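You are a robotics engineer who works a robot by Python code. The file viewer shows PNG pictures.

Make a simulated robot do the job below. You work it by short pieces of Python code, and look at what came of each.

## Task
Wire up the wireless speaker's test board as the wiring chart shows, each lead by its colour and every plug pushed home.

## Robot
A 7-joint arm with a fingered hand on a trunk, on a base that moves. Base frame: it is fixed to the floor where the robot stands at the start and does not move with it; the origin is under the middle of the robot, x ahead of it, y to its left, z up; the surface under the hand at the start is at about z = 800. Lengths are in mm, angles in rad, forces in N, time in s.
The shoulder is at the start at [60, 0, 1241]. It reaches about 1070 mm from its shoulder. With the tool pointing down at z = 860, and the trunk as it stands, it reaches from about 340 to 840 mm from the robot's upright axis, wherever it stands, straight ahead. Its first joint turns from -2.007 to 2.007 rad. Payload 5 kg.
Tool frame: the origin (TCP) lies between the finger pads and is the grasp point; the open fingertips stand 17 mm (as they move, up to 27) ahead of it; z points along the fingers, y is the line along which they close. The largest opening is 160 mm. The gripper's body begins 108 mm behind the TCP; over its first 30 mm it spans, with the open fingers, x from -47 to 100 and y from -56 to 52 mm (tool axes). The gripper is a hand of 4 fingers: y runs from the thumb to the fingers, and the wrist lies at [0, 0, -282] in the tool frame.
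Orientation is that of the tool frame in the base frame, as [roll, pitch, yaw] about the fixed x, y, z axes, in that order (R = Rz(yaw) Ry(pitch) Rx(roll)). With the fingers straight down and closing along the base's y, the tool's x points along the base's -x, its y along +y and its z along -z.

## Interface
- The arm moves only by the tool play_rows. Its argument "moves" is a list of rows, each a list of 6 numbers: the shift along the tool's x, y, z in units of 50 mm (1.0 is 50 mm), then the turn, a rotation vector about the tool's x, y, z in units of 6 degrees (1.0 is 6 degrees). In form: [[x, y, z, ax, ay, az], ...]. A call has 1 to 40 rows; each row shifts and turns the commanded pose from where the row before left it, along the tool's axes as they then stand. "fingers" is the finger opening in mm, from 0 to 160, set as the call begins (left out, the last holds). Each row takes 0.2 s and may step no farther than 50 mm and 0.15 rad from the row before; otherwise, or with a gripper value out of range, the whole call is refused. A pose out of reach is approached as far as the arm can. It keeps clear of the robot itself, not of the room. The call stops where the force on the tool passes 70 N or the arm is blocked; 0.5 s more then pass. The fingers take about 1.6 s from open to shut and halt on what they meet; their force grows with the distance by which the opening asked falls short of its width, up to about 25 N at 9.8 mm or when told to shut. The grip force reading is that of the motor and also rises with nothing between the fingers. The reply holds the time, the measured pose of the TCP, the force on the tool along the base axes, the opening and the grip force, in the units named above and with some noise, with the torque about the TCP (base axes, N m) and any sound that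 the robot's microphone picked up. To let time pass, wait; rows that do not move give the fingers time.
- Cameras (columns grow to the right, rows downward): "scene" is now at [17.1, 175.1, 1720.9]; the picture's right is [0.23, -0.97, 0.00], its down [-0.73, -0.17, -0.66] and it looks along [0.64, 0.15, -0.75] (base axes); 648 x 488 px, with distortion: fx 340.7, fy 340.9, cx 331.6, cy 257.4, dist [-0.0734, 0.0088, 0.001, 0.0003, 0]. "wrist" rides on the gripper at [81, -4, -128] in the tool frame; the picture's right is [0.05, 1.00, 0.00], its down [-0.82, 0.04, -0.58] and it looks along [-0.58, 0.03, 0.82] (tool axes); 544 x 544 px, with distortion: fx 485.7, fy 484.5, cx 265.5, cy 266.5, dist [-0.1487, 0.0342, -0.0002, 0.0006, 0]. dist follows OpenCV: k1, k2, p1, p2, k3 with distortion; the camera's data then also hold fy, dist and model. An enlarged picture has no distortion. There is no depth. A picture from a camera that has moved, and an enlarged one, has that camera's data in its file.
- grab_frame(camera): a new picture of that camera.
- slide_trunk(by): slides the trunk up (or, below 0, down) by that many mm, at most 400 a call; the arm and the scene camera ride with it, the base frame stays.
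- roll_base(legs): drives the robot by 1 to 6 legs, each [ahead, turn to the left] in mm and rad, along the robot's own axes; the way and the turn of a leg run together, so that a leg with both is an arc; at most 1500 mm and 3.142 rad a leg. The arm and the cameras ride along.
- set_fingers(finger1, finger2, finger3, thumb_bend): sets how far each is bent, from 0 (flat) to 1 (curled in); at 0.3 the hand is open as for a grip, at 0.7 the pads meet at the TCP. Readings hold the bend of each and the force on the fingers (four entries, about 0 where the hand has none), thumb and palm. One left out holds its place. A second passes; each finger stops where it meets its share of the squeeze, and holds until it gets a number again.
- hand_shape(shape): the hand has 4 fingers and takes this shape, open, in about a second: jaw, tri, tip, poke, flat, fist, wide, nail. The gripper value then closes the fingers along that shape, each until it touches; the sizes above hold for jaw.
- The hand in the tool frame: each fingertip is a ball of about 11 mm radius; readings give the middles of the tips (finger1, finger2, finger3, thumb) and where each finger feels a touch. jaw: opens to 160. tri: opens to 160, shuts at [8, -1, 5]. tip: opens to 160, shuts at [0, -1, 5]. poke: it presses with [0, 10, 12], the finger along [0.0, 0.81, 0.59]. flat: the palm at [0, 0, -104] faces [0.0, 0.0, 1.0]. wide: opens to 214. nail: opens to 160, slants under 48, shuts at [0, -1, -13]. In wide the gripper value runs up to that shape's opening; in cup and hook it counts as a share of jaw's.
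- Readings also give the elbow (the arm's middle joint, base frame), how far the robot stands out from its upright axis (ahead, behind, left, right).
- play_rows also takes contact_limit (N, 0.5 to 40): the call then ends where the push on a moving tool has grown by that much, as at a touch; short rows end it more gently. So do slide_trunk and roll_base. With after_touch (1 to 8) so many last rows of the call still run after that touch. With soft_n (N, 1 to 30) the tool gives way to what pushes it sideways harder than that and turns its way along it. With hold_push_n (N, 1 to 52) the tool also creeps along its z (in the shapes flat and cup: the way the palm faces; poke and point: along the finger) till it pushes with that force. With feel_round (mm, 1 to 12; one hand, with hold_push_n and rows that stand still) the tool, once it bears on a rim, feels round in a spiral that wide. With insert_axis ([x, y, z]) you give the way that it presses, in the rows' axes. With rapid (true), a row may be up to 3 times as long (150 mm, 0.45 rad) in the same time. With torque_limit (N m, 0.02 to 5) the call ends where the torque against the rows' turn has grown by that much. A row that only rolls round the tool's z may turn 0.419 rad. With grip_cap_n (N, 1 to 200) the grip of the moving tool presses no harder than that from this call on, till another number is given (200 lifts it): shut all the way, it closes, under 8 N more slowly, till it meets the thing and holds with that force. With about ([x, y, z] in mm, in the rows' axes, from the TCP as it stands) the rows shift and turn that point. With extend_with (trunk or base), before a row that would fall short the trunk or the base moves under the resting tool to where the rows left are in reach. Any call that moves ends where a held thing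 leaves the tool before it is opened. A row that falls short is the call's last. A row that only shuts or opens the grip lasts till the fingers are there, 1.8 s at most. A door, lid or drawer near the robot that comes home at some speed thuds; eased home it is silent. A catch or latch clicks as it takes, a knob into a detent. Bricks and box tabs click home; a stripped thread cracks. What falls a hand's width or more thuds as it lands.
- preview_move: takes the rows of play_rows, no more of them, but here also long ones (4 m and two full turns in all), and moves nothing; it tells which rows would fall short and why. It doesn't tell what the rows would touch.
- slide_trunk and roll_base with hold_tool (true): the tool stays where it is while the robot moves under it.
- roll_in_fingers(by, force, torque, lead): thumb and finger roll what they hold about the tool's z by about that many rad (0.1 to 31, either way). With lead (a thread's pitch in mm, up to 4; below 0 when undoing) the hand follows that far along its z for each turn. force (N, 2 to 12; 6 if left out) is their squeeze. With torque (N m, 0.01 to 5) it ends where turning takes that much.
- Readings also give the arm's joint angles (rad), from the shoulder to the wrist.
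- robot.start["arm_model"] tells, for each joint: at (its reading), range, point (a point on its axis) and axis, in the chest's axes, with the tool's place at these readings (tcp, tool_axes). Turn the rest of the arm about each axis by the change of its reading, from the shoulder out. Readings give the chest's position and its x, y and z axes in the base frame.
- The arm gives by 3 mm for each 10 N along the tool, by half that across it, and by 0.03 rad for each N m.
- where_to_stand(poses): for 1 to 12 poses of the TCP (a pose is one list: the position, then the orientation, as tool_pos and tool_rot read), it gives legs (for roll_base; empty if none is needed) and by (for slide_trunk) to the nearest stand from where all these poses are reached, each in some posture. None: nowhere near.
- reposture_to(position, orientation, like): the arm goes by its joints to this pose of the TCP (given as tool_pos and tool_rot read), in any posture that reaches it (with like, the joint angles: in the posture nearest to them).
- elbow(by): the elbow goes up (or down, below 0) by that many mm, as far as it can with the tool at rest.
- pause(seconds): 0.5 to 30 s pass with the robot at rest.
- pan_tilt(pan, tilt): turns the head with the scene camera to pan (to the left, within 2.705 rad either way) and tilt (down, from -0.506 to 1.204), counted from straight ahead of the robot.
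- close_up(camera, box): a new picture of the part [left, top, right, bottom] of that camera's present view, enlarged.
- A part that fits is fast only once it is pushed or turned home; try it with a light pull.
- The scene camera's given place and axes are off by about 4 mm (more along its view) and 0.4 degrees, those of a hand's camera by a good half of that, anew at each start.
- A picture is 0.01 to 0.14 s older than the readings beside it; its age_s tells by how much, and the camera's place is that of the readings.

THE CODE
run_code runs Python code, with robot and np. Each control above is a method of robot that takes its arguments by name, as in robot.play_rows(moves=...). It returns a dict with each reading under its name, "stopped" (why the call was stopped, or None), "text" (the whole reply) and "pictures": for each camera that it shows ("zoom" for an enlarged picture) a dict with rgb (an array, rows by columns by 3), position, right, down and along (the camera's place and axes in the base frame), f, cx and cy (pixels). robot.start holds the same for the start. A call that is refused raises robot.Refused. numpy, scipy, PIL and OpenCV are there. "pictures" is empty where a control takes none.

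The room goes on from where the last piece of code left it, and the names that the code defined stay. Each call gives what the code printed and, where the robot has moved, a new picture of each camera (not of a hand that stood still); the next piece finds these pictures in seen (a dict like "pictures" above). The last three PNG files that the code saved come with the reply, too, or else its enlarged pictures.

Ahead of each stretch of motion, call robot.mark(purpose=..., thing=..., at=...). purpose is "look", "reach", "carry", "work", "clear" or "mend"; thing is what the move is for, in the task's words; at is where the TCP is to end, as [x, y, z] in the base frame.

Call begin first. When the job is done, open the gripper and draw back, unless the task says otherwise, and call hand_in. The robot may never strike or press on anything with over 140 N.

Request:
begin()

```text
The code runs in /workdir/runs/start0.
time: 0.0
tool_pos: [583.5, -35.2, 1077.8]
tool_rot: [3.141, 0.0, -3.141]
wrist_force: [0.3, 0.0, 0.2]
moment: [0.01, -0.04, -0.01]
finger_gap: 160.0
gripper_force: 0.1
shape: jaw
bend: [0.3, 0.3, 0.3, 0.3]
finger forces: [0.0, 0.0, 0.0, 0.1, 0.0, 0.1]
fingertips: [[29.9, 89.7, 6.8], [0.7, 90.1, 7.5], [-29.4, 89.7, 6.5], [-0.5, -91.6, 4.3]]
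joint angles: [0.112, 0.424, 0.054, 1.834, -0.305, 1.035, -1.892]
elbow: [250.4, -20.6, 1577.1]
trunk travel left (down, up): [-850.0, 140.0]
robot x, y, heading: [2.5, -3.9, 0.0]
stands out: [641.0, 302.0, 345.0, 345.0]
chest position: [1.0, 0.4, 1240.9]
chest axes: [[1.0, 0.0, -0.0001], [0.0, 1.0, -0.0001], [0.0001, 0.0001, 1.0]]
head pan, tilt: [0.236, 0.848]
at 0 s; pictures: scene, wrist
```

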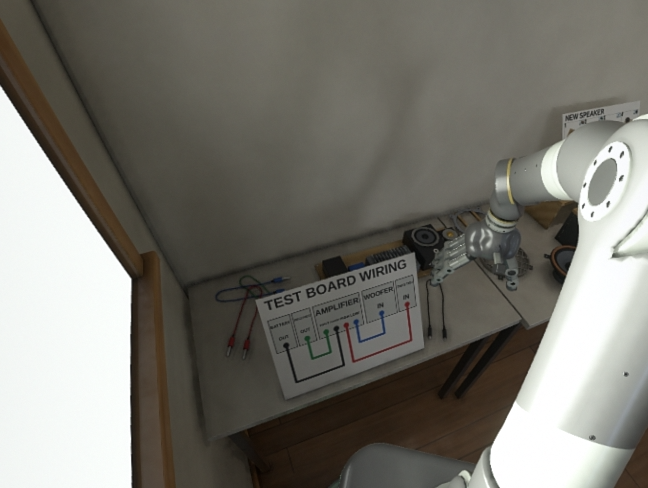

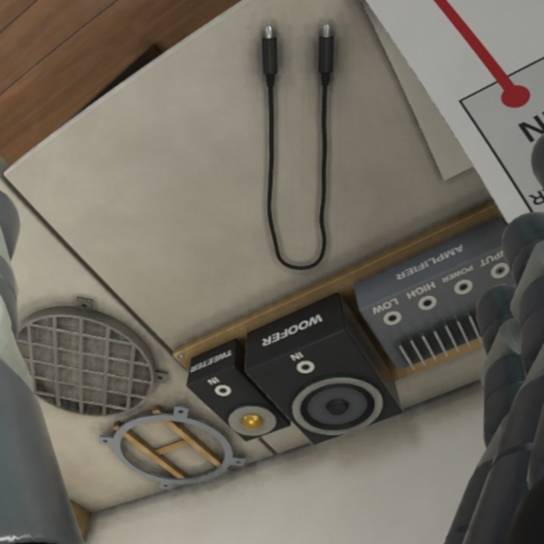

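```python
from PIL import Image
import cv2
print(robot.start.keys())
for k,v in robot.start['pictures'].items():
    print(k,{a:(b if a!='rgb' else b.shape) for a,b in v.items()})
print(robot.start['arm_model'])
def save(p,name,scale=1):
    im=Image.fromarray(np.asarray(p['rgb']).astype(np.uint8))
    if scale!=1: im=im.resize((int(im.width*scale),int(im.height*scale)),Image.LANCZOS)
    im.save(name)
r=robot.close_up(camera='scene',box=[240,240,440,410]); z1=r['pictures']['zoom']; save(z1,'a.png')
print({a:(b if a!='rgb' else b.shape) for a,b in z1.items()})
r=robot.close_up(camera='scene',box=[190,255,330,375]); z2=r['pictures']['zoom']; save(z2,'b.png')
r=robot.close_up(camera='scene',box=[300,200,500,350]); z3=r['pictures']['zoom']; save(z3,'c.png')
```

```text
dict_keys(['stopped', 'text', 'time', 'tool_pos', 'tool_rot', 'wrist_force', 'moment', 'finger_gap', 'gripper_force', 'shape', 'bend', 'finger forces', 'fingertips', 'joint angles', 'elbow', 'trunk travel left (down, up)', 'robot x, y, heading', 'stands out', 'chest position', 'chest axes', 'head pan, tilt', 'pictures', 'arm_model'])
scene {'position': array([  17.1,  175.1, 1720.9]), 'right': array([ 0.2329, -0.9725,  0.    ]), 'down': array([-0.729 , -0.1746, -0.6619]), 'along': array([ 0.6437,  0.1541, -0.7496]), 'f': 340.7, 'cx': 331.6, 'cy': 257.4, 'fy': 340.9, 'dist': array([-0.0734,  0.0088,  0.001 ,  0.0003,  0.    ]), 'model': 'radial', 'age_s': 0.028, 'rgb': (488, 648, 3)}
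wrist {'position': array([ 501.6,  -39.4, 1205.8]), 'right': array([-5.060e-02,  9.988e-01, -2.000e-04]), 'down': array([0.8147, 0.0415, 0.5784]), 'along': array([ 0.5777,  0.0291, -0.8157]), 'f': 485.7, 'cx': 265.5, 'cy': 266.5, 'fy': 484.5, 'dist': array([-0.1487,  0.0342, -0.0002,  0.0006,  0.    ]), 'model': 'radial', 'age_s': 0.044, 'rgb': (544, 544, 3)}
{'at': [0.11083, 0.42359, 0.05428, 1.83347, -0.30613, 1.03463, -1.89141], 'range': [[-1.95477, 1.95477], [-0.31416, 2.70526], [-2.56563, 2.56563], [0.03491, 2.56563], [-2.86234, 2.86234], [-2.86234, 2.86234], [-3.00197, 3.00197]], 'point': [[59.9, -0.1, -99.9], [59.9, -0.1, 0.1], [107.3, -5.4, 105.9], [253.9, -19.5, 336.6], [376.2, -26.0, 287.5], [582.9, -34.9, 118.3], [583.0, -34.9, 48.3]], 'axis': [[0.0001, 0.0001, -1.0], [0.1107, 0.9939, 0.0001], [0.4084, -0.0455, 0.9117], [0.0614, 0.9979, 0.0223], [0.7734, -0.0334, -0.633], [0.2729, 0.8218, -0.5001], [0.0003, 0.0, -1.0]], 'slides': [False, False, False, False, False, False, False], 'tcp': [583.0, -34.9, -163.4], 'tool_axes': [[-1.0, -0.0002, -0.0003], [-0.0002, 1.0, 0.0], [0.0003, 0.0, -1.0]]}
{'position': array([  17.1,  175.1, 1720.9]), 'right': array([ 0.2329, -0.9725,  0.    ]), 'down': array([-0.729 , -0.1746, -0.6619]), 'along': array([ 0.6437,  0.1541, -0.7496]), 'f': 959.0, 'cx': 299.6, 'cy': 49.4, 'age_s': 0.028, 'rgb': (488, 648, 3)}
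at 0 s; pictures: a.png, b.png, c.png
```

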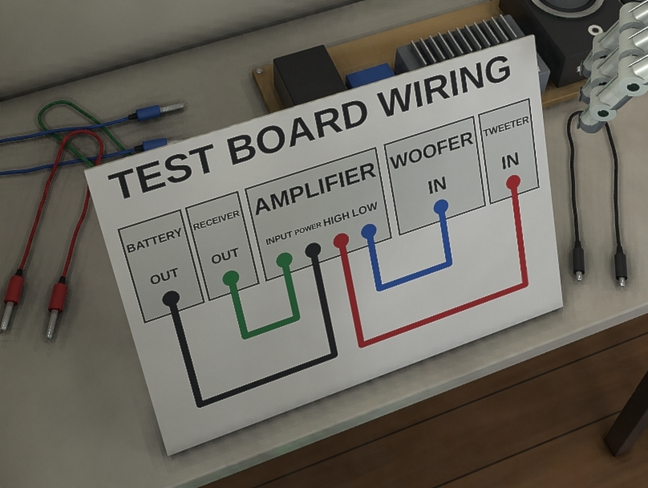

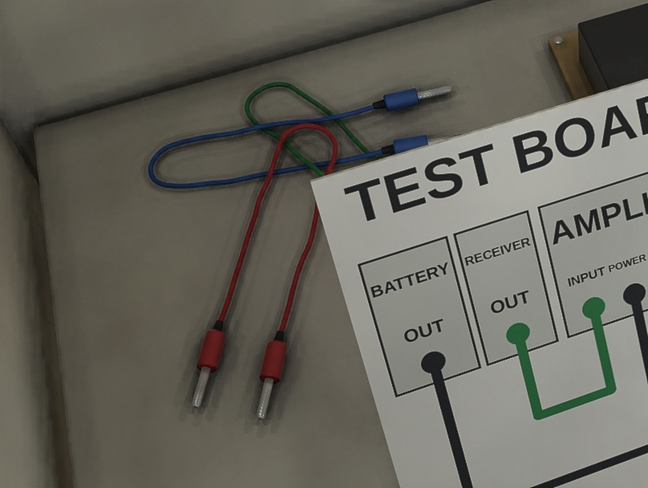

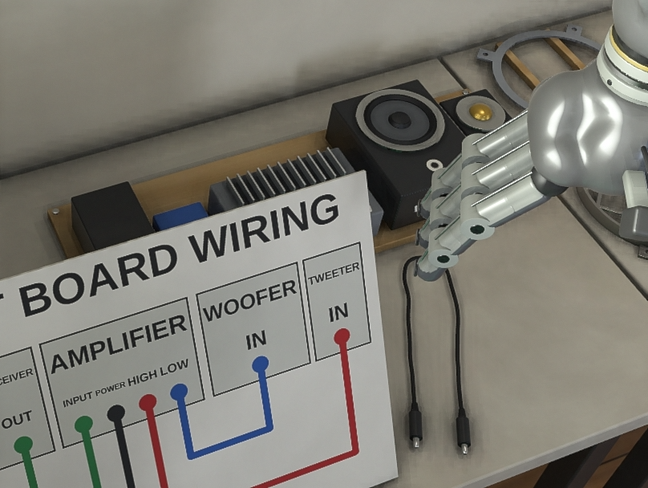

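```python
r=robot.close_up(camera='wrist',box=[230,0,370,140]); w1=r['pictures']['zoom']; save(w1,'a.png')
r=robot.close_up(camera='wrist',box=[340,190,544,394]); w2=r['pictures']['zoom']; save(w2,'b.png')
r=robot.close_up(camera='wrist',box=[170,260,410,500]); w3=r['pictures']['zoom']; save(w3,'c.png')
S0=robot.start['pictures']['scene']; W0=robot.start['pictures']['wrist']
def ray(p,u,v):
    f=p['f']; fy=p.get('fy',f)
    if 'dist' in p and p['dist'] is not None:
        K=np.array([[f,0,p['cx']],[0,fy,p['cy']],[0,0,1.]])
        xy=cv2.undistortPointsIter(np.array([[[u,v]]],float),K,np.array(p['dist'],float),None,None,(3,100,1e-9))[0,0]
    else: xy=np.array([(u-p['cx'])/f,(v-p['cy'])/fy])
    d=np.array(p['along'])+xy[0]*np.array(p['right'])+xy[1]*np.array(p['down'])
    return np.array(p['position'],float),d/np.linalg.norm(d)
def onz(p,u,v,z):
    o,d=ray(p,u,v); return o+d*(z-o[2])/d[2]
def tri(*obs):
    A=np.zeros((3,3));b=np.zeros(3);rs=[]
    for p,u,v in obs:
        o,d=ray(p,u,v);M=np.eye(3)-np.outer(d,d);A+=M;b+=M@o;rs.append((o,M))
    x=np.linalg.solve(A,b)
    return x,[round(float(np.linalg.norm(M@(x-o))),1) for o,M in rs]
def proj(p,X):
    X=np.asarray(X,float)-np.array(p['position'])
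    c=np.array([X@p['right'],X@p['down'],X@p['along']]); x,y=c[0]/c[2],c[1]/c[2]
    if 'dist' in p and p['dist'] is not None:
        k1,k2,p1,p2,k3=p['dist']; r2=x*x+y*y; s=1+k1*r2+k2*r2*r2+k3*r2**3
        x,y=x*s+2*p1*x*y+p2*(r2+2*x*x), y*s+p1*(r2+2*y*y)+2*p2*x*y
    return np.array([p['cx']+p['f']*x,p['cy']+p.get('fy',p['f'])*y])
np.set_printoptions(precision=1,suppress=True)
print('black tips',tri((z3,416,447),(W0,327,27)),tri((z3,465,453),(W0,269,28)))
print('woofer',tri((z3,434,165),(W0,305,367)))
print('tweeter dome',tri((z3,481,112),(W0,253,421)))
for n,(u,v) in dict(red1=(198,405),red2=(262,417),blue1=(452,90),tabcorner=(36,126)).items(): print(n,onz(z2,u,v,805))
for n,(u,v) in dict(chartBL=(168,455),chartBR=(563,309)).items(): print(n,onz(z1,u,v,800))
```

```text
black tips (array([553.2,   6.9, 815.5]), [3.0, 3.0]) (array([556.7, -36.7, 816.3]), [3.0, 3.0])
woofer (array([841. ,  15.1, 889.3]), [0.4, 0.4])
tweeter dome (array([936.2, -32. , 884.3]), [2.3, 2.3])
red1 [366.8 566.1 805. ]
red2 [369.  517.9 805. ]
blue1 [682. 478. 805.]
tabcorner [564.5 804.7 805. ]
chartBL [288.5 366.3 800. ]
chartBR [523.1  16.2 800. ]
at 0 s; pictures: a.png, b.png, c.png
```

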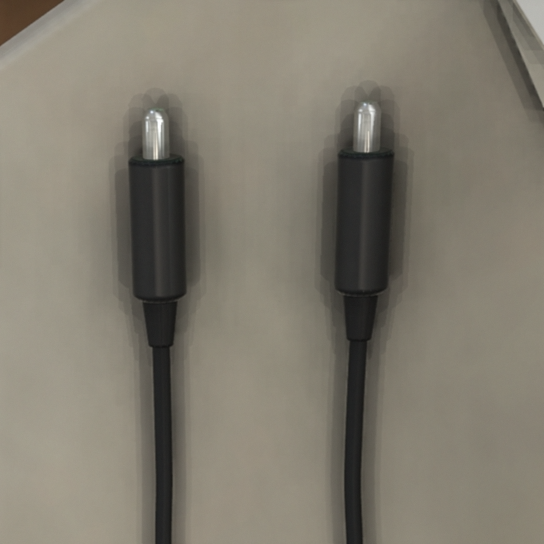

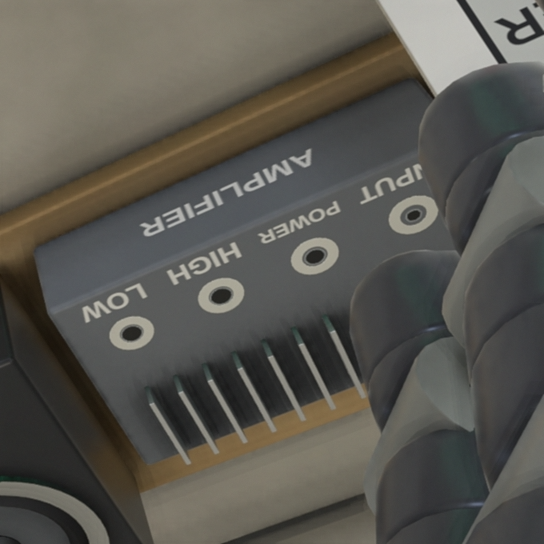

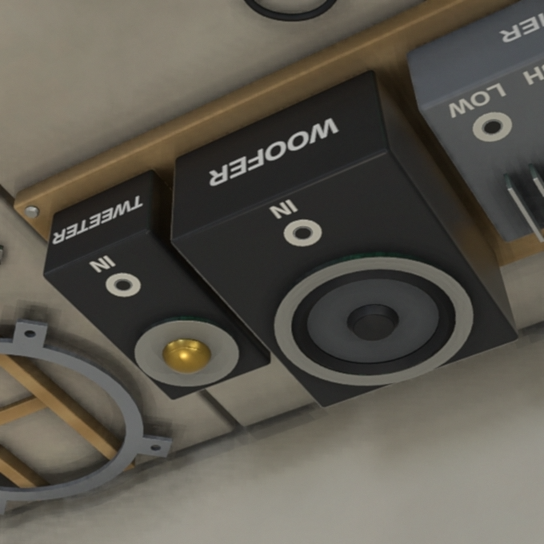

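```python
r=robot.close_up(camera='scene',box=[180,330,400,488]); z4=r['pictures']['zoom']; save(z4,'a.png')
r=robot.close_up(camera='scene',box=[400,270,560,400]); z5=r['pictures']['zoom']; save(z5,'b.png')
r=robot.close_up(camera='scene',box=[215,320,275,365]); z6=r['pictures']['zoom']; save(z6,'c.png')
for zt in (800,):
    BL=onz(z1,168,455,zt);BR=onz(z1,563,309,zt)
    e1=(BR-BL)/np.linalg.norm(BR-BL); e2=np.array([-e1[1],e1[0],0])
    print(e1*100,np.degrees(np.arctan2(e2[1],e2[0])),np.linalg.norm(BR-BL))
    for B,(u,v) in ((BL,(85,169)),(BR,(534,36))):
        o,d=ray(z1,u,v); t=((B-o)@e1)/(d@e1); X=o+t*d; print(X,X@e1,X@e2,np.linalg.norm(X-B))
for u,v in ((5,172),(245,0),(80,105),(180,352)): X=onz(W0,u,v,800); print('edge',X,X@e1,X@e2)
for u,v in ((208,441),(520,318),(187,287),(430,222)): X=onz(S0,u,v,800); print('edgeS',X,X@e1,X@e2)
for u,v in ((444,180),(470,168),(365,0)): X=onz(W0,u,v,800); print('stand',X,X@e1,X@e2)
```

```text
[ 55.7 -83.1   0. ] 33.828686664985874 421.4105911623249
[ 339.2  400.2 1185.6] -143.64036235276518 504.56185126304734 390.38037166941143
[ 652.   102.6 1059.6] 277.7702288095597 598.7794748150907 302.43828279950003
edge [ 692.3 -275.4  800. ] 614.2298850609159 421.7779513955558
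edge [540.6 -53.2 800. ] 345.18801762605733 419.4361847547336
edge [ 627.5 -192.1  800. ] 508.92382384030424 414.30232924015803
edge [ 918.4 -119.7  800. ] 610.7293507951332 696.2398673059813
edgeS [142.4 522.3 800. ] -354.6191832174745 409.12678028613925
edgeS [ 697.9 -278.6  800. ] 619.9976278894665 424.61760043134564
edgeS [563.6 810.6 800. ] -359.55774455014887 919.4768527309504
edgeS [1083.4   25.6  800. ] 581.871115407548 914.2371788274737
stand [681.9 135.7 800. ] 266.9104923085262 642.0402820848241
stand [668.1 157.5 800. ] 241.10869033201527 642.6873552240544
stand [534.9  38.3 800. ] 265.93712570783634 465.67975774383535
at 0 s; pictures: a.png, b.png, c.png
```

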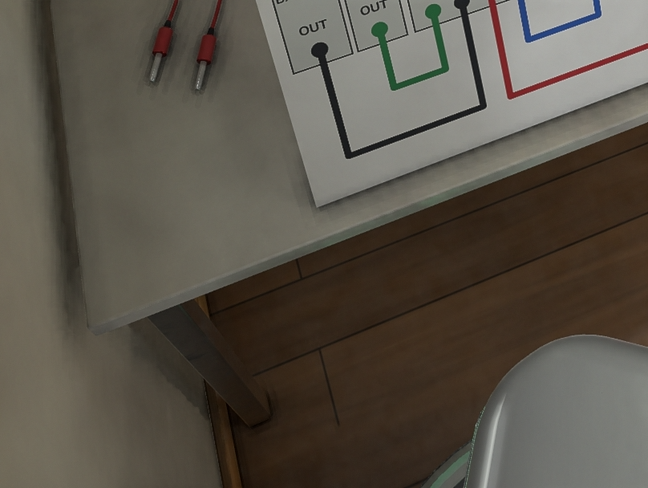

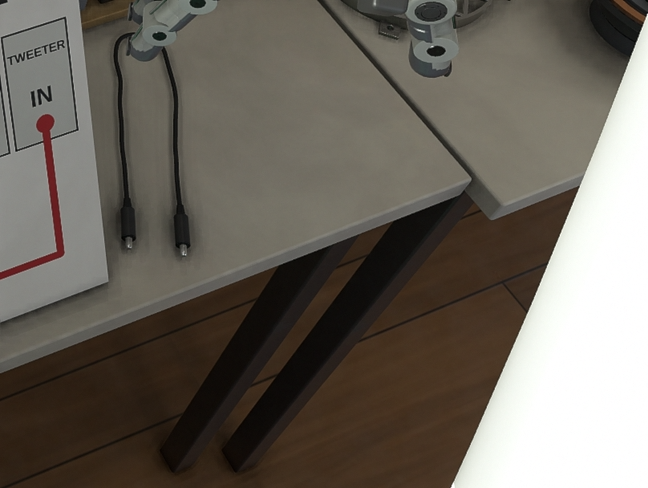

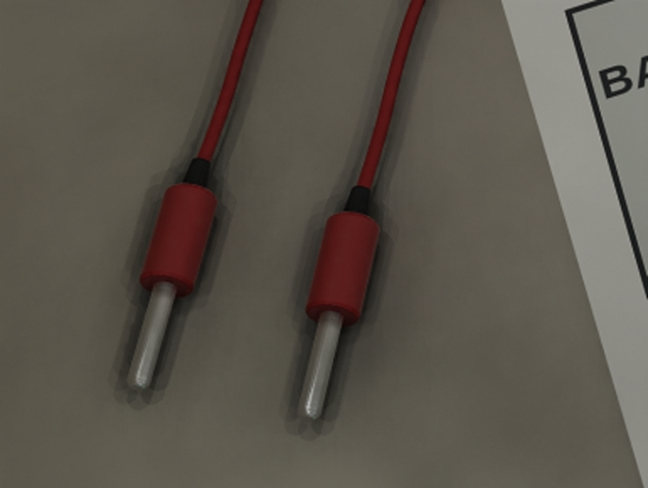

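```python
r=robot.close_up(camera='scene',box=[420,200,550,300]); z7=r['pictures']['zoom']; save(z7,'a.png')
r=robot.close_up(camera='scene',box=[490,250,545,298]); z8=r['pictures']['zoom']; save(z8,'b.png')
r=robot.close_up(camera='wrist',box=[330,0,544,214]); w4=r['pictures']['zoom']; save(w4,'c.png')
E1=e1.copy();E2=e2.copy();K=np.array([0,0,1.])
def ab(X): X=np.asarray(X,float); return np.array([X@E1,X@E2,X[2]])
def xyz(a,b,z): return a*E1+b*E2+z*K
def plen(p,pts,z):
    P=np.array([onz(p,u,v,z) for u,v in pts]); return np.linalg.norm(np.diff(P,axis=0),axis=1).sum(),[ab(x) for x in (P[0],P[-1])]
print('red',plen(z2,[(218,322),(240,255),(262,190),(280,145),(292,129),(310,125),(328,132),(335,155),(320,200),(300,270),(281,333)],803))
print('blue',plen(z2,[(374,105),(320,119),(250,129),(190,138),(160,152),(150,170),(160,184),(190,187),(260,176),(330,163),(382,152)],803))
print('green',plen(z2,[(322,175),(290,150),(255,120),(248,103),(260,89),(280,85),(310,100),(345,128),(368,152)],803))
print('black',plen(W0,[(270,87),(272,130),(270,210),(277,252),(288,265),(302,267),(318,260),(324,245),(322,200),(325,87)],803))
for n,p,pts in (('red1',z6,[(139,388),(165,283),(193,190),(201,160)]),('red2',z6,[(311,418),(332,312),(354,217),(361,187)]),('blue1',z2,[(452,90),(417,97),(385,102),(374,105)]),('blue2',z2,[(428,143),(394,149),(382,152)]),('blackL',w1,[(367,101),(366,153),(362,290),(358,340)]),('blackR',w1,[(154,109),(157,160),(160,297),(161,346)])):
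    P=np.array([onz(p,u,v,807) for u,v in pts]); print(n,P[1:3].mean(0),[ab(x) for x in P],np.linalg.norm(np.diff(P,axis=0),axis=1))
for n,(u,v) in dict(LOW=(131,333),HIGH=(221,295),POWER=(315,256),INPUT=(413,215)).items(): print(n,[ab(onz(w2,u,v,z)) for z in (840,855,870)])
print('tw',[ab(onz(w3,122,285,z)) for z in (840,855,870)])
print('board corner',ab(onz(w3,14,208,812)),ab(onz(z3,49,208,812)))
print('battery',[ab(onz(z3,u,v,z)) for u,v in ((70,197),(129,181)) for z in (860,880)])
```

```text
red (np.float64(402.64679325831867), [array([-241.9,  682.4,  803. ]), array([-199.4,  656.9,  803. ])])
blue (np.float64(396.0703796162981), [array([-83.6, 841.7, 803. ]), array([-89. , 791.7, 803. ])])
green (np.float64(249.84347474413488), [array([-140.4,  786.3,  803. ]), array([-99.9, 795.7, 803. ])])
black (np.float64(389.23715486270424), [array([363. , 486.7, 803. ]), array([324.1, 509.6, 803. ])])
red1 [408.5 574.4 807. ] [array([-267.3,  617.7,  807. ]), array([-255.7,  646.2,  807. ]), array([-243.8,  672. ,  807. ]), array([-240.1,  680.6,  807. ])] [30.7 28.4  9.4]
red2 [411.2 526.7 807. ] [array([-225.3,  593. ,  807. ]), array([-214.2,  621.6,  807. ]), array([-203. ,  647.9,  807. ]), array([-199.4,  656.5,  807. ])] [30.7 28.6  9.3]
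blue1 [660.8 516.2 807. ] [array([-17.6, 831.1, 807. ]), array([-47.6, 834.1, 807. ]), array([-74.4, 838.4, 807. ]), array([-83.9, 838.5, 807. ])] [30.1 27.1  9.5]
blue2 [608.1 508.9 807. ] [array([-51.4, 784.4, 807. ]), array([-79.2, 788.2, 807. ]), array([-89.2, 788.7, 807. ])] [28.1 10. ]
blackL [577.2  12.  807. ] [array([300.3, 465.5, 807. ]), array([304.8, 474.1, 807. ]), array([317.9, 498.3, 807. ]), array([323.5, 507.3, 807. ])] [ 9.8 27.4 10.6]
blackR [580.9 -32.1 807. ] [array([338.9, 444. , 807. ]), array([343.3, 452.7, 807. ]), array([356.8, 476.7, 807. ]), array([361.9, 485.8, 807. ])] [ 9.7 27.5 10.4]
LOW [array([368.5, 738. , 840. ]), array([366.2, 723.9, 855. ]), array([363.9, 709.9, 870. ])]
HIGH [array([330.2, 737.6, 840. ]), array([329.4, 723.6, 855. ]), array([328.7, 709.5, 870. ])]
POWER [array([292.2, 737.6, 840. ]), array([293. , 723.5, 855. ]), array([293.8, 709.5, 870. ])]
INPUT [array([254.4, 737.4, 840. ]), array([256.8, 723.3, 855. ]), array([259.2, 709.3, 870. ])]
tw [array([577.2, 741.5, 840. ]), array([566.3, 727.3, 855. ]), array([555.5, 713. , 870. ])]
board corner [612.4 687.5 812. ] [ 78.9 854.6 812. ]
battery [array([ 93.1, 822.1, 860. ]), array([ 87.8, 805.6, 880. ]), array([159.5, 821.5, 860. ]), array([152.7, 805. , 880. ])]
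at 0 s; pictures: a.png, b.png, c.png
```

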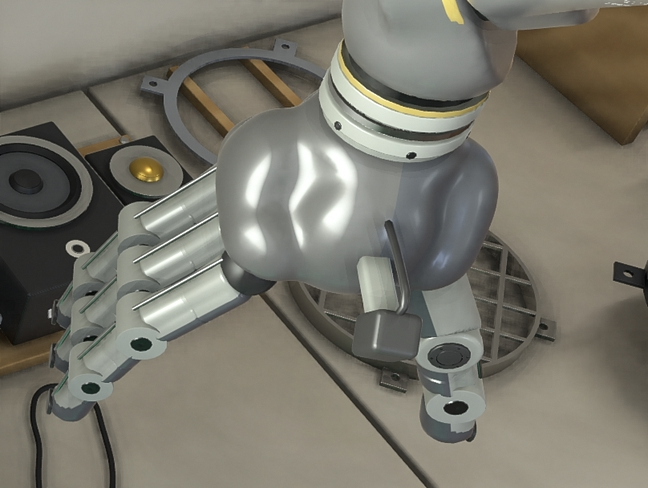

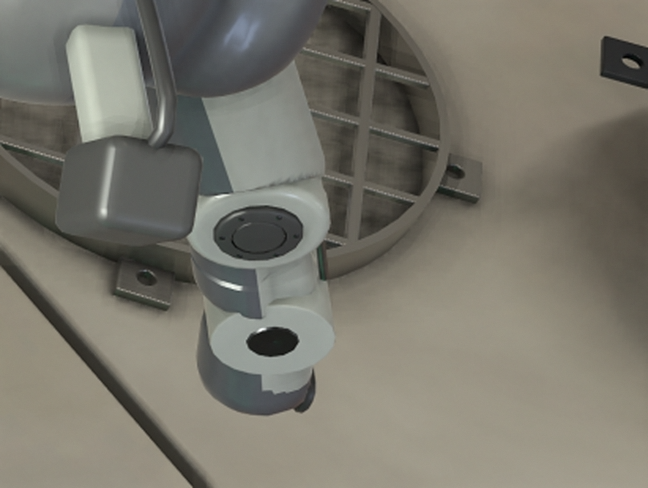

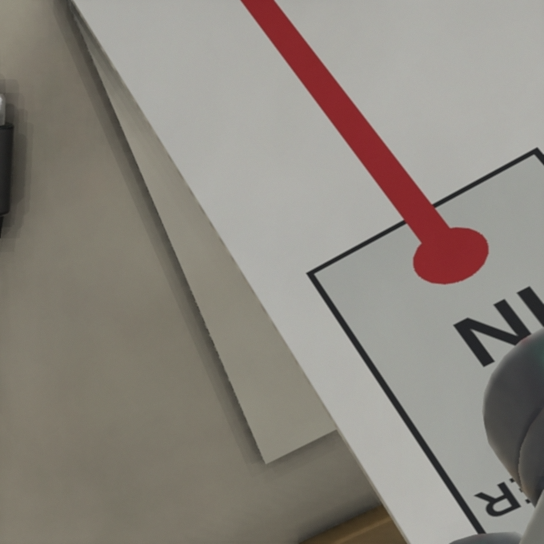

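```python
from scipy.spatial.transform import Rotation as Rot, Slerp
print('legL',ab(onz(z4,262,424,0)),'legR',ab(onz(z5,177,468,0)))
for z in (250,350,450): print('basefront',z,onz(z4,585,336,z),onz(z4,480,410,z))
AM=robot.start['arm_model']
AT=np.array(AM['at']);PT=np.array(AM['point']);AX=np.array(AM['axis']);AX/=np.linalg.norm(AX,axis=1)[:,None];RG=np.array(AM['range'])
def fk(q,st):
    R=np.eye(3);t=np.zeros(3);pts=[];axs=[]
    for i in range(7):
        pts.append(R@PT[i]+t);axs.append(R@AX[i])
        Ri=Rot.from_rotvec(AX[i]*(q[i]-AT[i])).as_matrix()
        t=R@(PT[i]-Ri@PT[i])+t;R=R@Ri
    C=np.array(st['chest axes']).T;c=np.array(st['chest position'])
    p=C@(R@np.array(AM['tcp'])+t)+c; Rt=C@R@np.array(AM['tool_axes']).T
    return p,Rt,np.array(pts)@C.T+c,np.array(axs)@C.T
def ik(p,R,q,st,it=30):
    q=np.array(q,float)
    for k in range(it):
        p0,R0,pts,axs=fk(q,st)
        e=np.r_[(p-p0)/300,Rot.from_matrix(R@R0.T).as_rotvec()]
        if np.linalg.norm(e)<1e-4:break
        J=np.vstack([np.cross(axs,p0-pts).T/300,axs.T])
        q=np.clip(q+J.T@np.linalg.solve(J@J.T+1e-3*np.eye(6),e),RG[:,0],RG[:,1])
    return q,np.linalg.norm(e)
def pose(st): return np.array(st['tool_pos'],float),Rot.from_euler('xyz',st['tool_rot']).as_matrix()
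print(fk(robot.start['joint angles'],robot.start)[:2])
D=-K
def Rgrasp(p,th):
    p=np.array(p,float);p[2]=0;p/=np.linalg.norm(p);s,c=np.sin(np.radians(th)),np.cos(np.radians(th))
    z=p*s+D*c;x=p*c-D*s;return np.c_[x,np.cross(z,x),z]
def Rins(h,th):
    h=np.array(h,float);h[2]=0;h/=np.linalg.norm(h);s,c=np.sin(np.radians(th)),np.cos(np.radians(th))
    z=D*s+h*c;x=D*c-h*s;return np.c_[x,np.cross(z,x),z]
def eul(R): return Rot.from_matrix(R).as_euler('xyz')
r=robot.preview_move(moves=[[0,0,-1,0,0,0]]); print(r['text']); print(r.keys())
```

```text
legL [-312.6  449.9    0. ] legR [585.  462.1   0. ]
basefront 250 [372.6  67.7 250. ] [254.3 189.3 250. ]
basefront 350 [348.4  75.  350. ] [238.2 188.3 350. ]
basefront 450 [324.2  82.3 450. ] [222.1 187.3 450. ]
(array([ 583.5,  -35. , 1077.1]), array([[-1.,  0., -0.],
       [ 0.,  1.,  0.],
       [ 0.,  0., -1.]]))
every row is in reach
fingertips at the last pose, as now bent (base frame): [[553.0, 55.0, 1120.0], [583.0, 55.0, 1120.0], [613.0, 55.0, 1120.0], [583.0, -127.0, 1123.0]]
dict_keys(['stopped', 'text', 'every row is in reach', 'fingertips at the last pose, as now bent (base frame)', 'pictures'])
at 0 s; pictures: scene, wrist
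```

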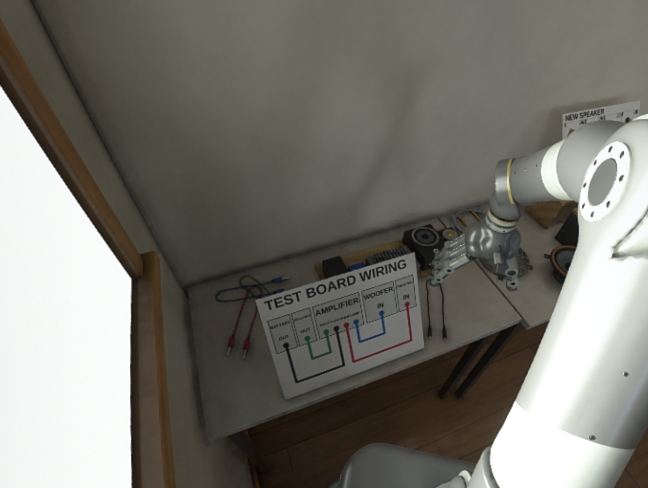

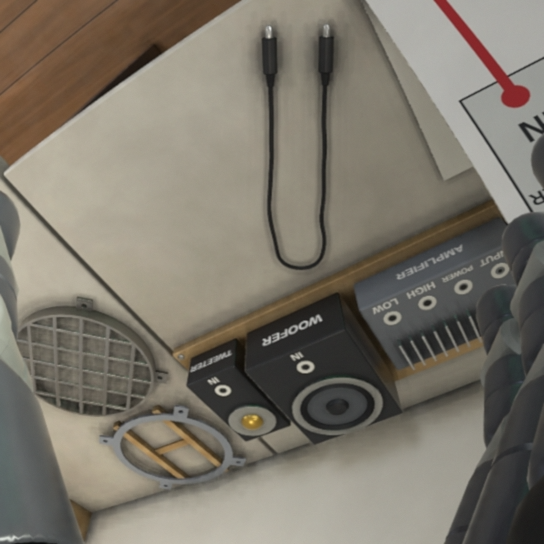

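```python
robot.mark(purpose='reach',thing='red lead',at=[583,-35,1188])
st=robot.slide_trunk(by=110); print(st['text'])
W1=robot.grab_frame(camera='wrist')['pictures']['wrist']
w5=robot.close_up(camera='wrist',box=[330,130,544,344])['pictures']['zoom']; save(w5,'a.png')
w6=robot.close_up(camera='wrist',box=[180,180,394,394])['pictures']['zoom']; save(w6,'b.png')
st=robot.hand_shape(shape='tip'); print(st['text'])
z9=robot.close_up(camera='scene',box=[410,190,560,305])['pictures']['zoom']; save(z9,'c.png')
```

```text
time: 1.9
tool_pos: [583.9, -35.0, 1188.2]
tool_rot: [3.141, 0.0, -3.141]
wrist_force: [0.8, 0.3, -0.4]
moment: [0.04, 0.03, -0.01]
finger_gap: 160.0
gripper_force: 0.2
shape: jaw
bend: [0.3, 0.3, 0.3, 0.3]
finger forces: [0.1, 0.0, 0.1, 0.1, 0.0, 0.0]
fingertips: [[29.9, 89.7, 6.8], [0.7, 90.1, 7.5], [-29.4, 89.7, 6.5], [-0.5, -91.6, 4.3]]
joint angles: [0.11, 0.424, 0.052, 1.833, -0.305, 1.033, -1.892]
elbow: [257.2, -17.9, 1688.3]
trunk travel left (down, up): [-960.0, 30.0]
robot x, y, heading: [2.5, -3.9, 0.0]
stands out: [641.0, 302.0, 345.0, 345.0]
chest position: [0.5, 0.3, 1351.5]
chest axes: [[1.0, 0.0, -0.0001], [0.0, 1.0, -0.0001], [0.0001, 0.0001, 1.0]]
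head pan, tilt: [0.236, 0.848]
time: 2.8
tool_pos: [583.2, -35.0, 1187.8]
tool_rot: [3.141, 0.0, -3.141]
wrist_force: [0.5, 0.2, -0.8]
moment: [-0.02, 0.02, -0.01]
finger_gap: 160.0
gripper_force: 0.1
shape: tip
bend: [0.06, 0.3, 0.06, 0.25]
finger forces: [0.0, 0.0, 0.0, 0.1, 0.1, 0.0]
fingertips: [[30.6, 117.5, -8.6], [0.7, 90.1, 7.5], [-29.8, 118.2, -9.4], [-0.3, -92.7, 3.9]]
joint angles: [0.11, 0.424, 0.052, 1.834, -0.305, 1.033, -1.892]
elbow: [256.2, -19.3, 1687.0]
trunk travel left (down, up): [-960.0, 30.0]
robot x, y, heading: [2.5, -3.9, 0.0]
stands out: [640.0, 302.0, 345.0, 345.0]
chest position: [0.5, 0.3, 1351.5]
chest axes: [[1.0, 0.0, -0.0001], [0.0, 1.0, 0.0], [0.0001, 0.0, 1.0]]
head pan, tilt: [0.236, 0.848]
at 3 s; pictures: scene, wrist, a.png, b.png, c.png
```

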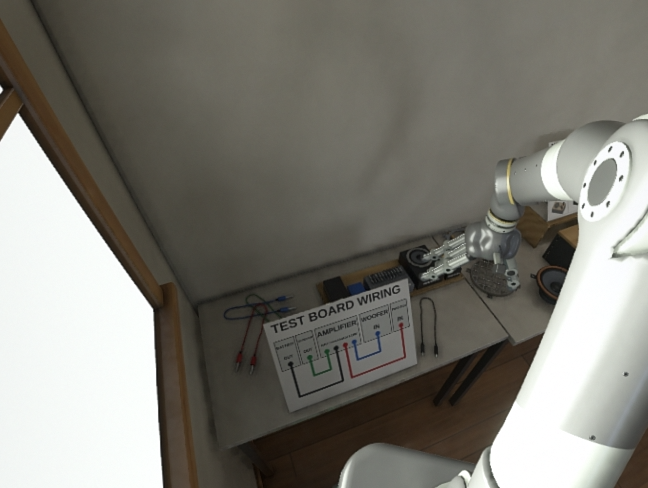

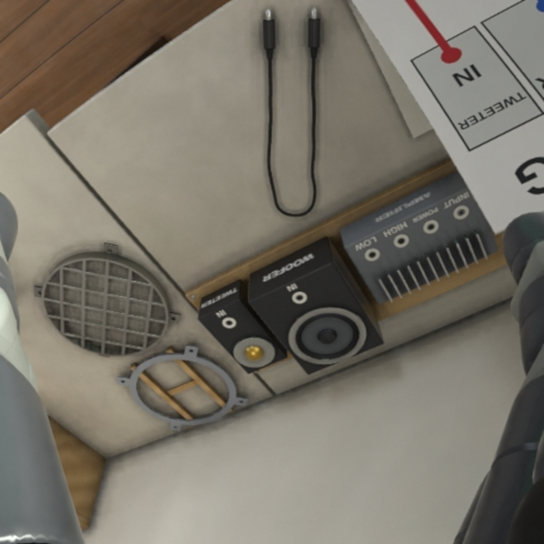

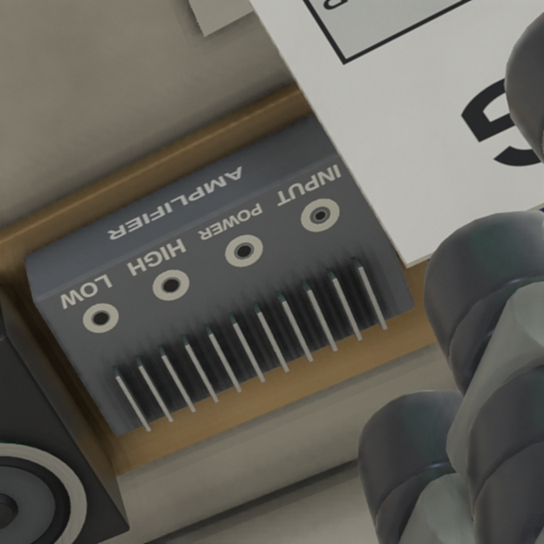

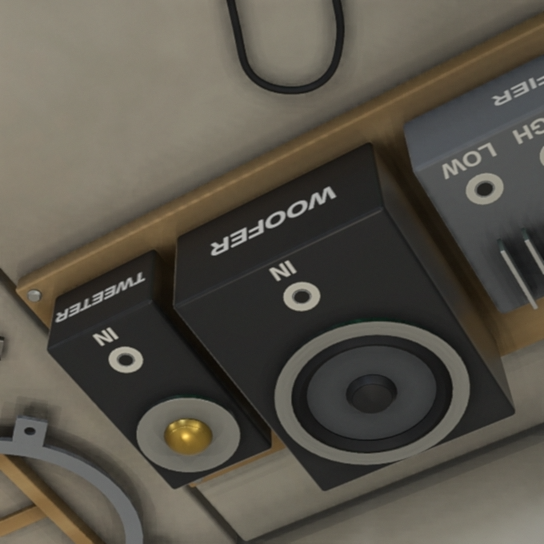

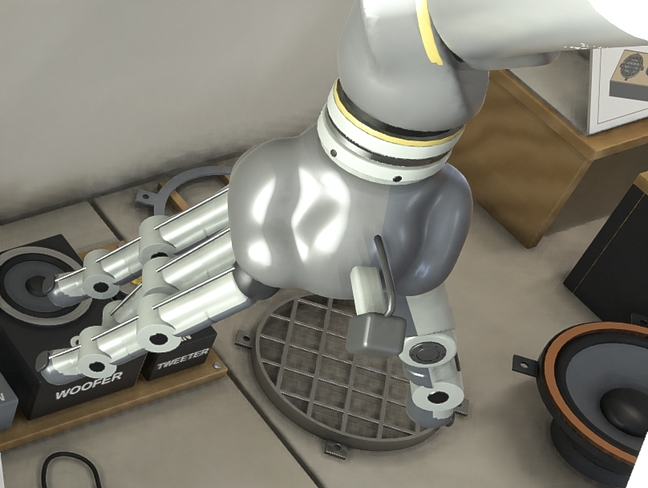

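```python
def gray(p): return np.asarray(p['rgb']).astype(float).mean(2)
def ring(p,u,v,rad,frac=0.5,show=False):
    # outer ellipse of the bright socket ring near (u,v)
    g=gray(p);u=int(u);v=int(v);x0=max(u-rad,0);y0=max(v-rad,0);sub=g[y0:v+rad,x0:u+rad]
    S=4;big=cv2.resize(sub,None,fx=S,fy=S,interpolation=cv2.INTER_CUBIC)
    lo=np.percentile(sub,35);hi=np.percentile(sub,97);m=(big>lo+(hi-lo)*frac).astype(np.uint8)
    cs,_=cv2.findContours(m,cv2.RETR_EXTERNAL,cv2.CHAIN_APPROX_NONE)
    cs=[c for c in cs if cv2.pointPolygonTest(c,(float((u-x0)*S),float((v-y0)*S)),False)>=0] or [max(cs,key=cv2.contourArea)]
    (cx,cy),(A,B),an=cv2.fitEllipse(cs[0])
    return (cx+.5)/S-.5+x0,(cy+.5)/S-.5+y0,A/S,B/S
SO={}
for n,(pa,a_,pb,b_) in dict(LOW=(w2,(131,333),w5,(100,318)),HIGH=(w2,(221,295),w5,(171,285)),POWER=(w2,(315,256),w5,(244,250)),INPUT=(w2,(413,215),w5,(320,215)),WOOFER=(w3,(302,233),w6,(302,296)),TWEETER=(w3,(122,285),w6,(125,360))).items():
    ra=ring(pa,*a_,32);rb=ring(pb,*b_,28)
    X,res=tri((pa,*ra[:2]),(pb,*rb[:2]));SO[n]=X
    dist=(X-pb['position'])@pb['along']
    print(n,X,ab(X),res,np.array(ra),np.array(rb),'dia',round(rb[3]*dist/pb['f'],1))
for n,(pa,a_,pb,b_) in dict(wooferFL=(w3,(387,149),w6,(384,207)),wooferFR=(w3,(172,240),w6,(174,305)),wooferBL=(w3,(518,337),w6,(514,411)),tweeterFR=(w3,(44,274),w6,(47,348)),screw=(w3,(32,212),w6,(35,296)),ampFR=(w2,(47,311),w5,(33,298)),fin=(w2,(148,402),w5,(117,378)),finB=(w2,(189,464),w5,(150,431)),plate=(w4,(266,462),w5,(204,36))).items():
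    X,res=tri((pa,*a_),(pb,*b_));print(n,ab(X),res)
print('chartTR',ab(tri((w5,406,266),(z1,534,36))[0]),tri((w5,406,266),(z1,534,36))[1])
```

```text
LOW [793.7  94.  868. ] [363.7 711.7 868. ] [0.3, 0.3] [131.3 332.6  32.5  44.9] [100.3 317.6  28.6  35.9] dia 16.9
HIGH [774.2 123.2 867.6] [328.6 711.7 867.6] [0.3, 0.3] [220.6 295.   33.6  46.9] [170.5 284.6  29.4  37.2] dia 17.2
POWER [754.7 152.4 867.2] [293.5 711.8 867.2] [0.3, 0.3] [314.4 255.6  34.6  49. ] [243.5 250.4  30.1  38.6] dia 17.5
INPUT [735.2 181.8 866.8] [258.3 711.9 866.8] [0.4, 0.4] [412.9 214.4  35.5  51.1] [319.7 214.7  30.7  40.3] dia 17.9
WOOFER [846.3  16.6 883.6] [457.3 712.2 883.6] [0.2, 0.2] [302.3 232.4  26.5  37.7] [301.3 296.   28.7  36.7] dia 16.7
TWEETER [900.4 -63.9 870.7] [554.3 712.4 870.7] [0.2, 0.2] [122.7 284.4  23.3  34.7] [125.3 359.3  25.8  34.2] dia 16.7
wooferFL [404.1 689.3 880.4] [0.6, 0.6]
wooferFR [510.4 687.8 882.3] [0.1, 0.1]
wooferBL [401.9 827.9 885.1] [0.1, 0.1]
tweeterFR [583.2 687.5 869.8] [0.1, 0.1]
screw [592.8 681.7 829.5] [0.3, 0.3]
ampFR [386.  684.5 869.5] [0.4, 0.4]
fin [371.2 746.9 869.9] [0.7, 0.7]
finB [369.  780.  877.1] [0.4, 0.4]
plate [268.2 633.  814.6] [0.1, 0.1]
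chartTR [ 269.4  589.4 1073.6] [0.8, 0.8]
at 3 s; pictures: none, as the robot has not moved
```

```python
robot.mark(purpose='reach',thing='red lead',at=[782,281,1188])
st=robot.roll_base(legs=[[255,0.45]]); print(st['text'])
print(ab(st['tool_pos']),ab([*st['robot x, y, heading'][:2],0]))
```

```text
time: 5.2
tool_pos: [787.1, 277.4, 1188.2]
tool_rot: [3.141, 0.0, -2.69]
wrist_force: [0.1, 0.1, -0.2]
moment: [0.01, 0.0, 0.03]
finger_gap: 160.0
gripper_force: 0.1
shape: tip
bend: [0.03, 0.3, 0.03, 0.3]
finger forces: [0.0, 0.0, 0.1, 0.0, 0.0, 0.0]
fingertips: [[29.7, 122.1, -11.5], [-0.1, 89.9, 5.7], [-29.9, 121.6, -12.0], [-0.3, -92.7, 3.9]]
joint angles: [0.11, 0.424, 0.054, 1.834, -0.305, 1.033, -1.89]
elbow: [484.4, 151.7, 1686.8]
trunk travel left (down, up): [-960.0, 30.0]
robot x, y, heading: [246.0, 56.3, 0.449]
stands out: [640.0, 302.0, 345.0, 345.0]
chest position: [247.0, 55.7, 1351.7]
chest axes: [[0.9007, 0.4344, 0.0003], [-0.4344, 0.9007, 0.0001], [-0.0003, -0.0002, 1.0]]
head pan, tilt: [0.236, 0.848]
[ 207.7  808.3 1188.2] [ 90.2 235.7   0. ]
at 5 s; pictures: scene, wrist
```

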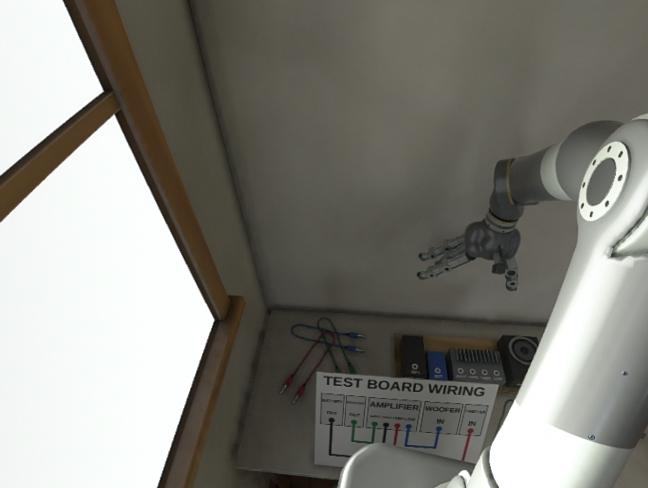

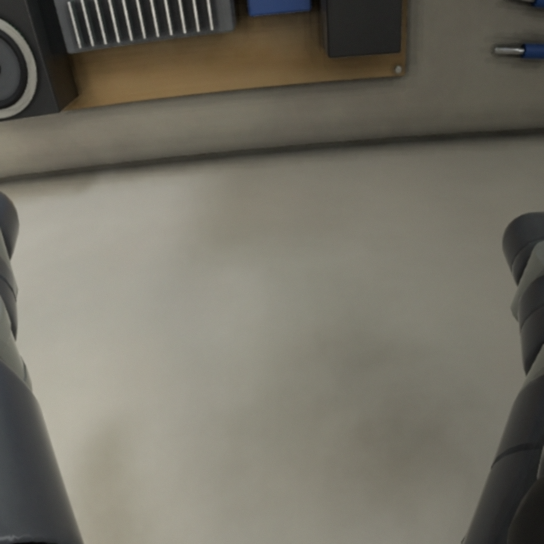

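```python
S1=seen['scene']
za=robot.close_up(camera='scene',box=[270,310,390,410])['pictures']['zoom']; save(za,'a.png',1.5)
zb=robot.close_up(camera='scene',box=[390,325,500,395])['pictures']['zoom']; save(zb,'b.png',1.5)
zc=robot.close_up(camera='scene',box=[200,270,420,488])['pictures']['zoom']; save(zc,'c.png')
```

```text
at 5 s; pictures: a.png, b.png, c.png
```

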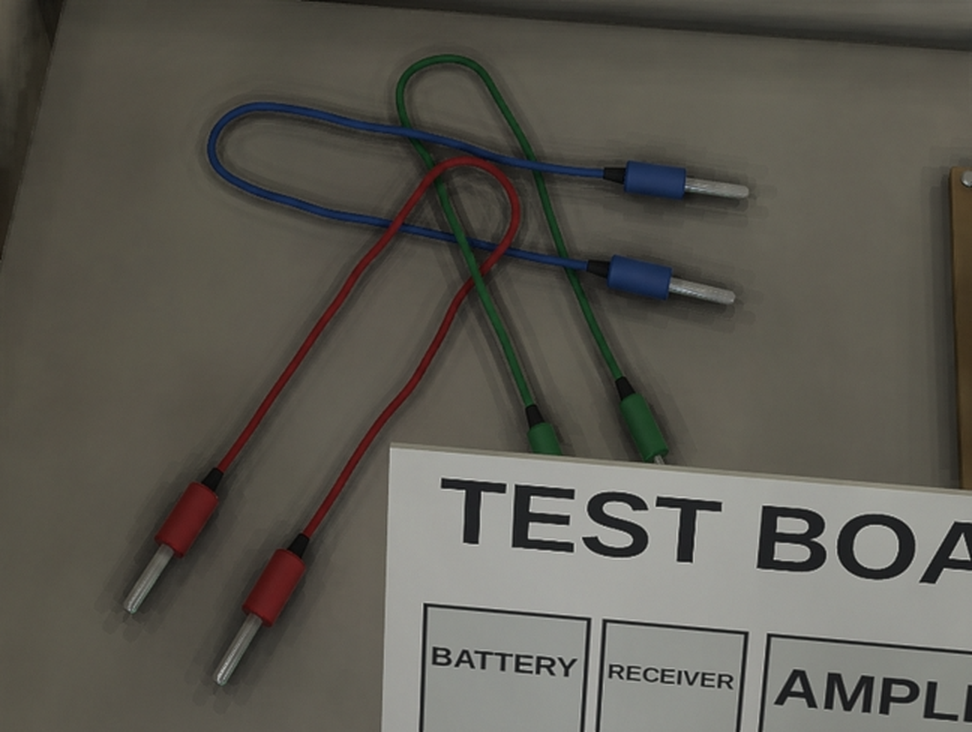

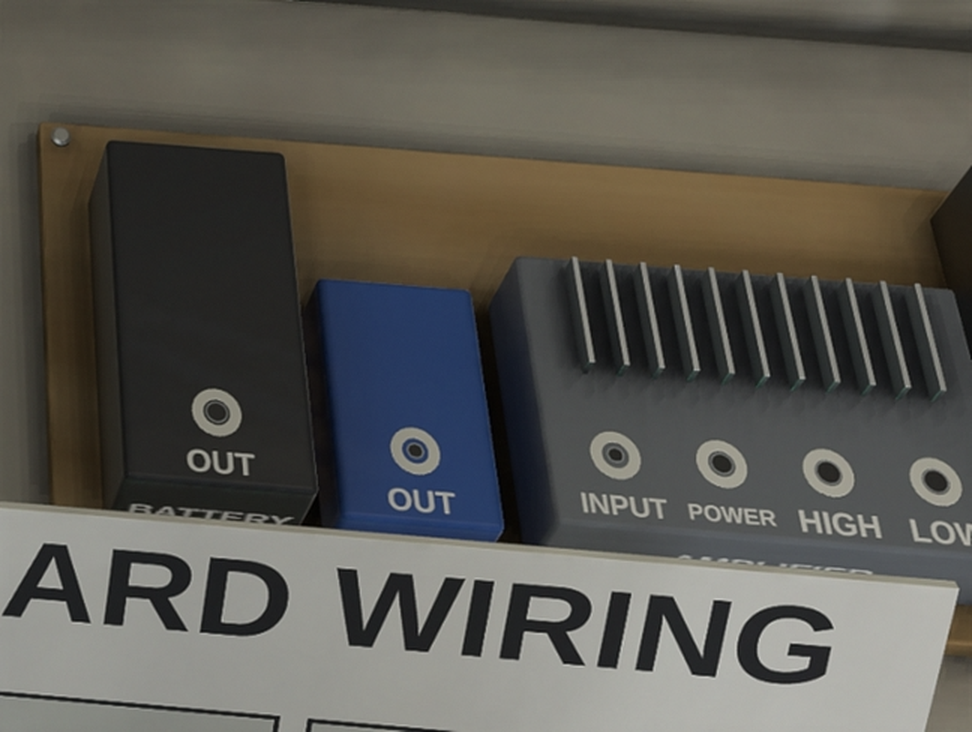

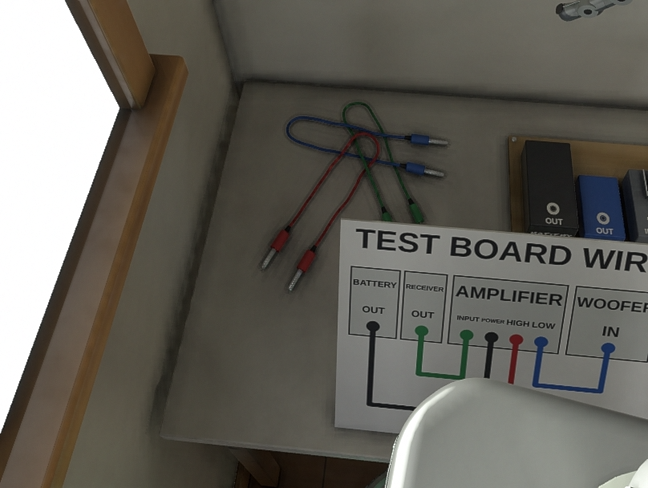

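```python
zd=robot.close_up(camera='scene',box=[310,315,360,355])['pictures']['zoom']; save(zd,'a.png',1.7)
s=1/1.5
for n,(a_,pb,b_) in dict(red1tip=((130,610),z6,(139,388)),red2tip=((220,682),z6,(311,418)),red1rear=((218,470),z6,(201,160)),red2rear=((302,536),z6,(361,187)),blue1tip=((748,191),z2,(452,90)),blue1rear=((604,173),z2,(374,105)),blue2rear=((588,266),z2,(382,152)),chartTL=((390,446),z2,(311,180))).items():
    X,res=tri((za,a_[0]*s,a_[1]*s),(pb,*b_));print(n,X,ab(X),res)
for n,(u,v),wv in (('INPUT',(615,455),(319.7,214.7)),('POWER',(721,464),(243.5,250.4)),('HIGH',(828,472),(170.5,284.6)),('LOW',(935,481),(100.3,317.6))):
    X,res=tri((zb,u*s,v*s),(w5,*wv));print(n,ab(X),res)
for n,(u,v) in (('BAT',(216,412)),('REC',(415,451))):
    print(n,[ab(onz(zb,u*s,v*s,z)) for z in (840,855,870)])
X,res=tri((zb,108*s,142*s),(z3,70,197));print('batBL',ab(X),res)
X,res=tri((zb,320*s,281*s),(z3,152,216));print('recBL',ab(X),res)
X,res=tri((zb,60*s,137*s),(z3,55,212));print('screw',ab(X),res)
X,res=tri((zc,244,82),(z2,36,126));print('table corner',ab(X),res)
X,res=tri((zc,162,437),(z4,89,328));print('table corner',ab(X),res)
X,res=tri((zc,186,57),(S0,157,253));print('sill',ab(X),res)
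X,res=tri((zb,956*s,583*s),(z1,534,36));print('chartTR',ab(X),res)
```

```text
red1tip [373.1 574.8 784.5] [-269.8  630.   784.5] [0.8, 0.8]
red2tip [375.8 524.8 785.2] [-226.8  604.3  785.2] [0.7, 0.7]
red1rear [439.1 585.1 790.9] [-241.6  690.5  790.9] [0.4, 0.4]
red2rear [440.1 535.9 794.4] [-200.2  664.   794.4] [0.1, 0.1]
blue1tip [702.  487.1 777.5] [-13.8 854.3 777.5] [0.0, 0.0]
blue1rear [657.6 540.8 795.8] [-83.1 847.4 795.8] [0.1, 0.1]
blue2rear [619.3 520.7 785.7] [-87.7 804.3 785.7] [0.4, 0.4]
chartTL [ 415.4  453.6 1057.9] [-145.6  597.6 1057.9] [0.4, 0.4]
INPUT [259.3 711.8 871. ] [2.6, 2.6]
POWER [294.5 711.8 871.4] [2.7, 2.7]
HIGH [329.6 711.9 871.9] [3.0, 3.0]
LOW [364.7 711.9 872.2] [3.0, 3.0]
BAT [array([132.9, 731.2, 840. ]), array([129.7, 724.3, 855. ]), array([126.5, 717.5, 870. ])]
REC [array([201.8, 723.3, 840. ]), array([197.6, 716.6, 855. ]), array([193.3, 709.8, 870. ])]
batBL [ 96.5 829.4 850.8] [1.0, 1.0]
recBL [176.3 791.6 828.5] [1.2, 1.2]
screw [ 88.5 862.6 792.3] [0.5, 0.5]
table corner [-356.6  923.3  798. ] [0.7, 0.7]
table corner [-354.7  417.   787.7] [2.5, 2.5]
sill [-327.8  717.8 1168.2] [0.5, 0.5]
chartTR [ 282.5  604.6 1051.8] [0.1, 0.1]
at 5 s; pictures: a.png
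```

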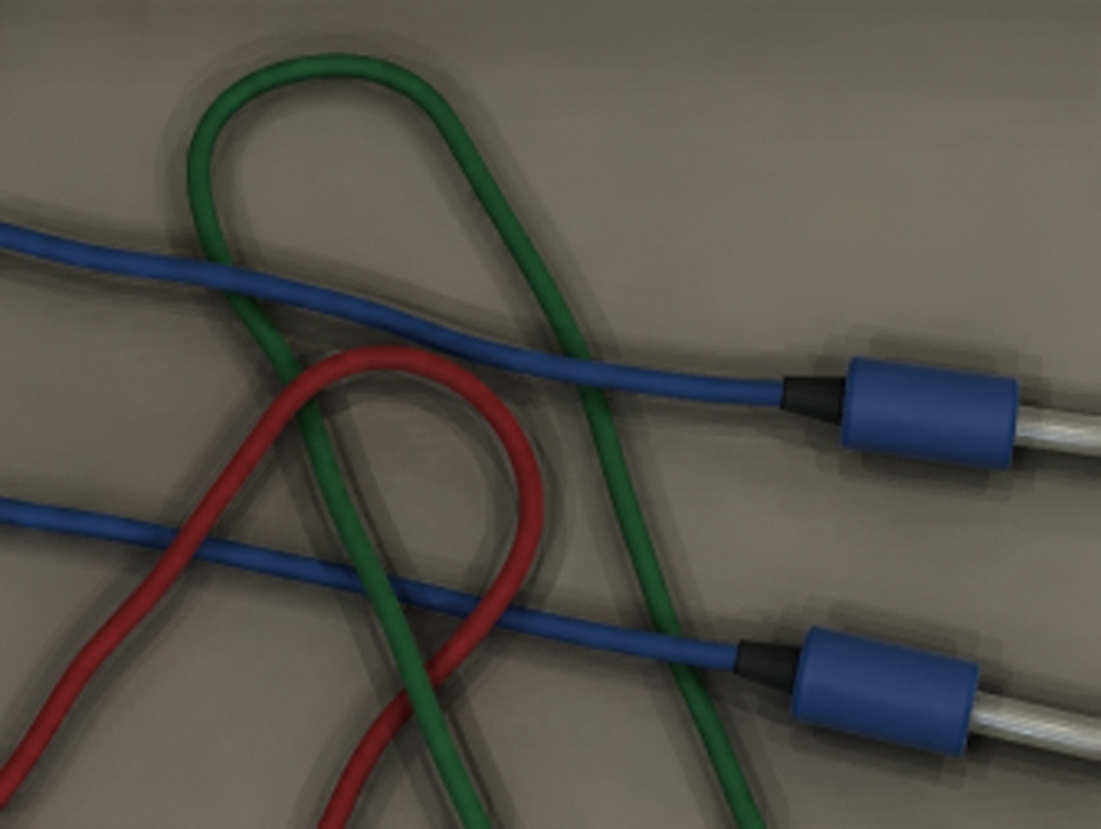

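```python
W2=seen['wrist']
ze=robot.close_up(camera='scene',box=[170,0,330,330])['pictures']['zoom']; save(ze,'a.png',1.3)
zf=robot.close_up(camera='scene',box=[240,285,320,345])['pictures']['zoom']; save(zf,'b.png',1.3)
zg=robot.close_up(camera='scene',box=[440,110,620,300])['pictures']['zoom']; save(zg,'c.png',1.3)
im=Image.fromarray(S0['rgb'][0:330,0:260]).resize((780,990),Image.LANCZOS); im.save('c.png')
print(ze['f'],zf['f'])
```

```text
477.1 2729.1
at 5 s; pictures: a.png, b.png, c.png
```

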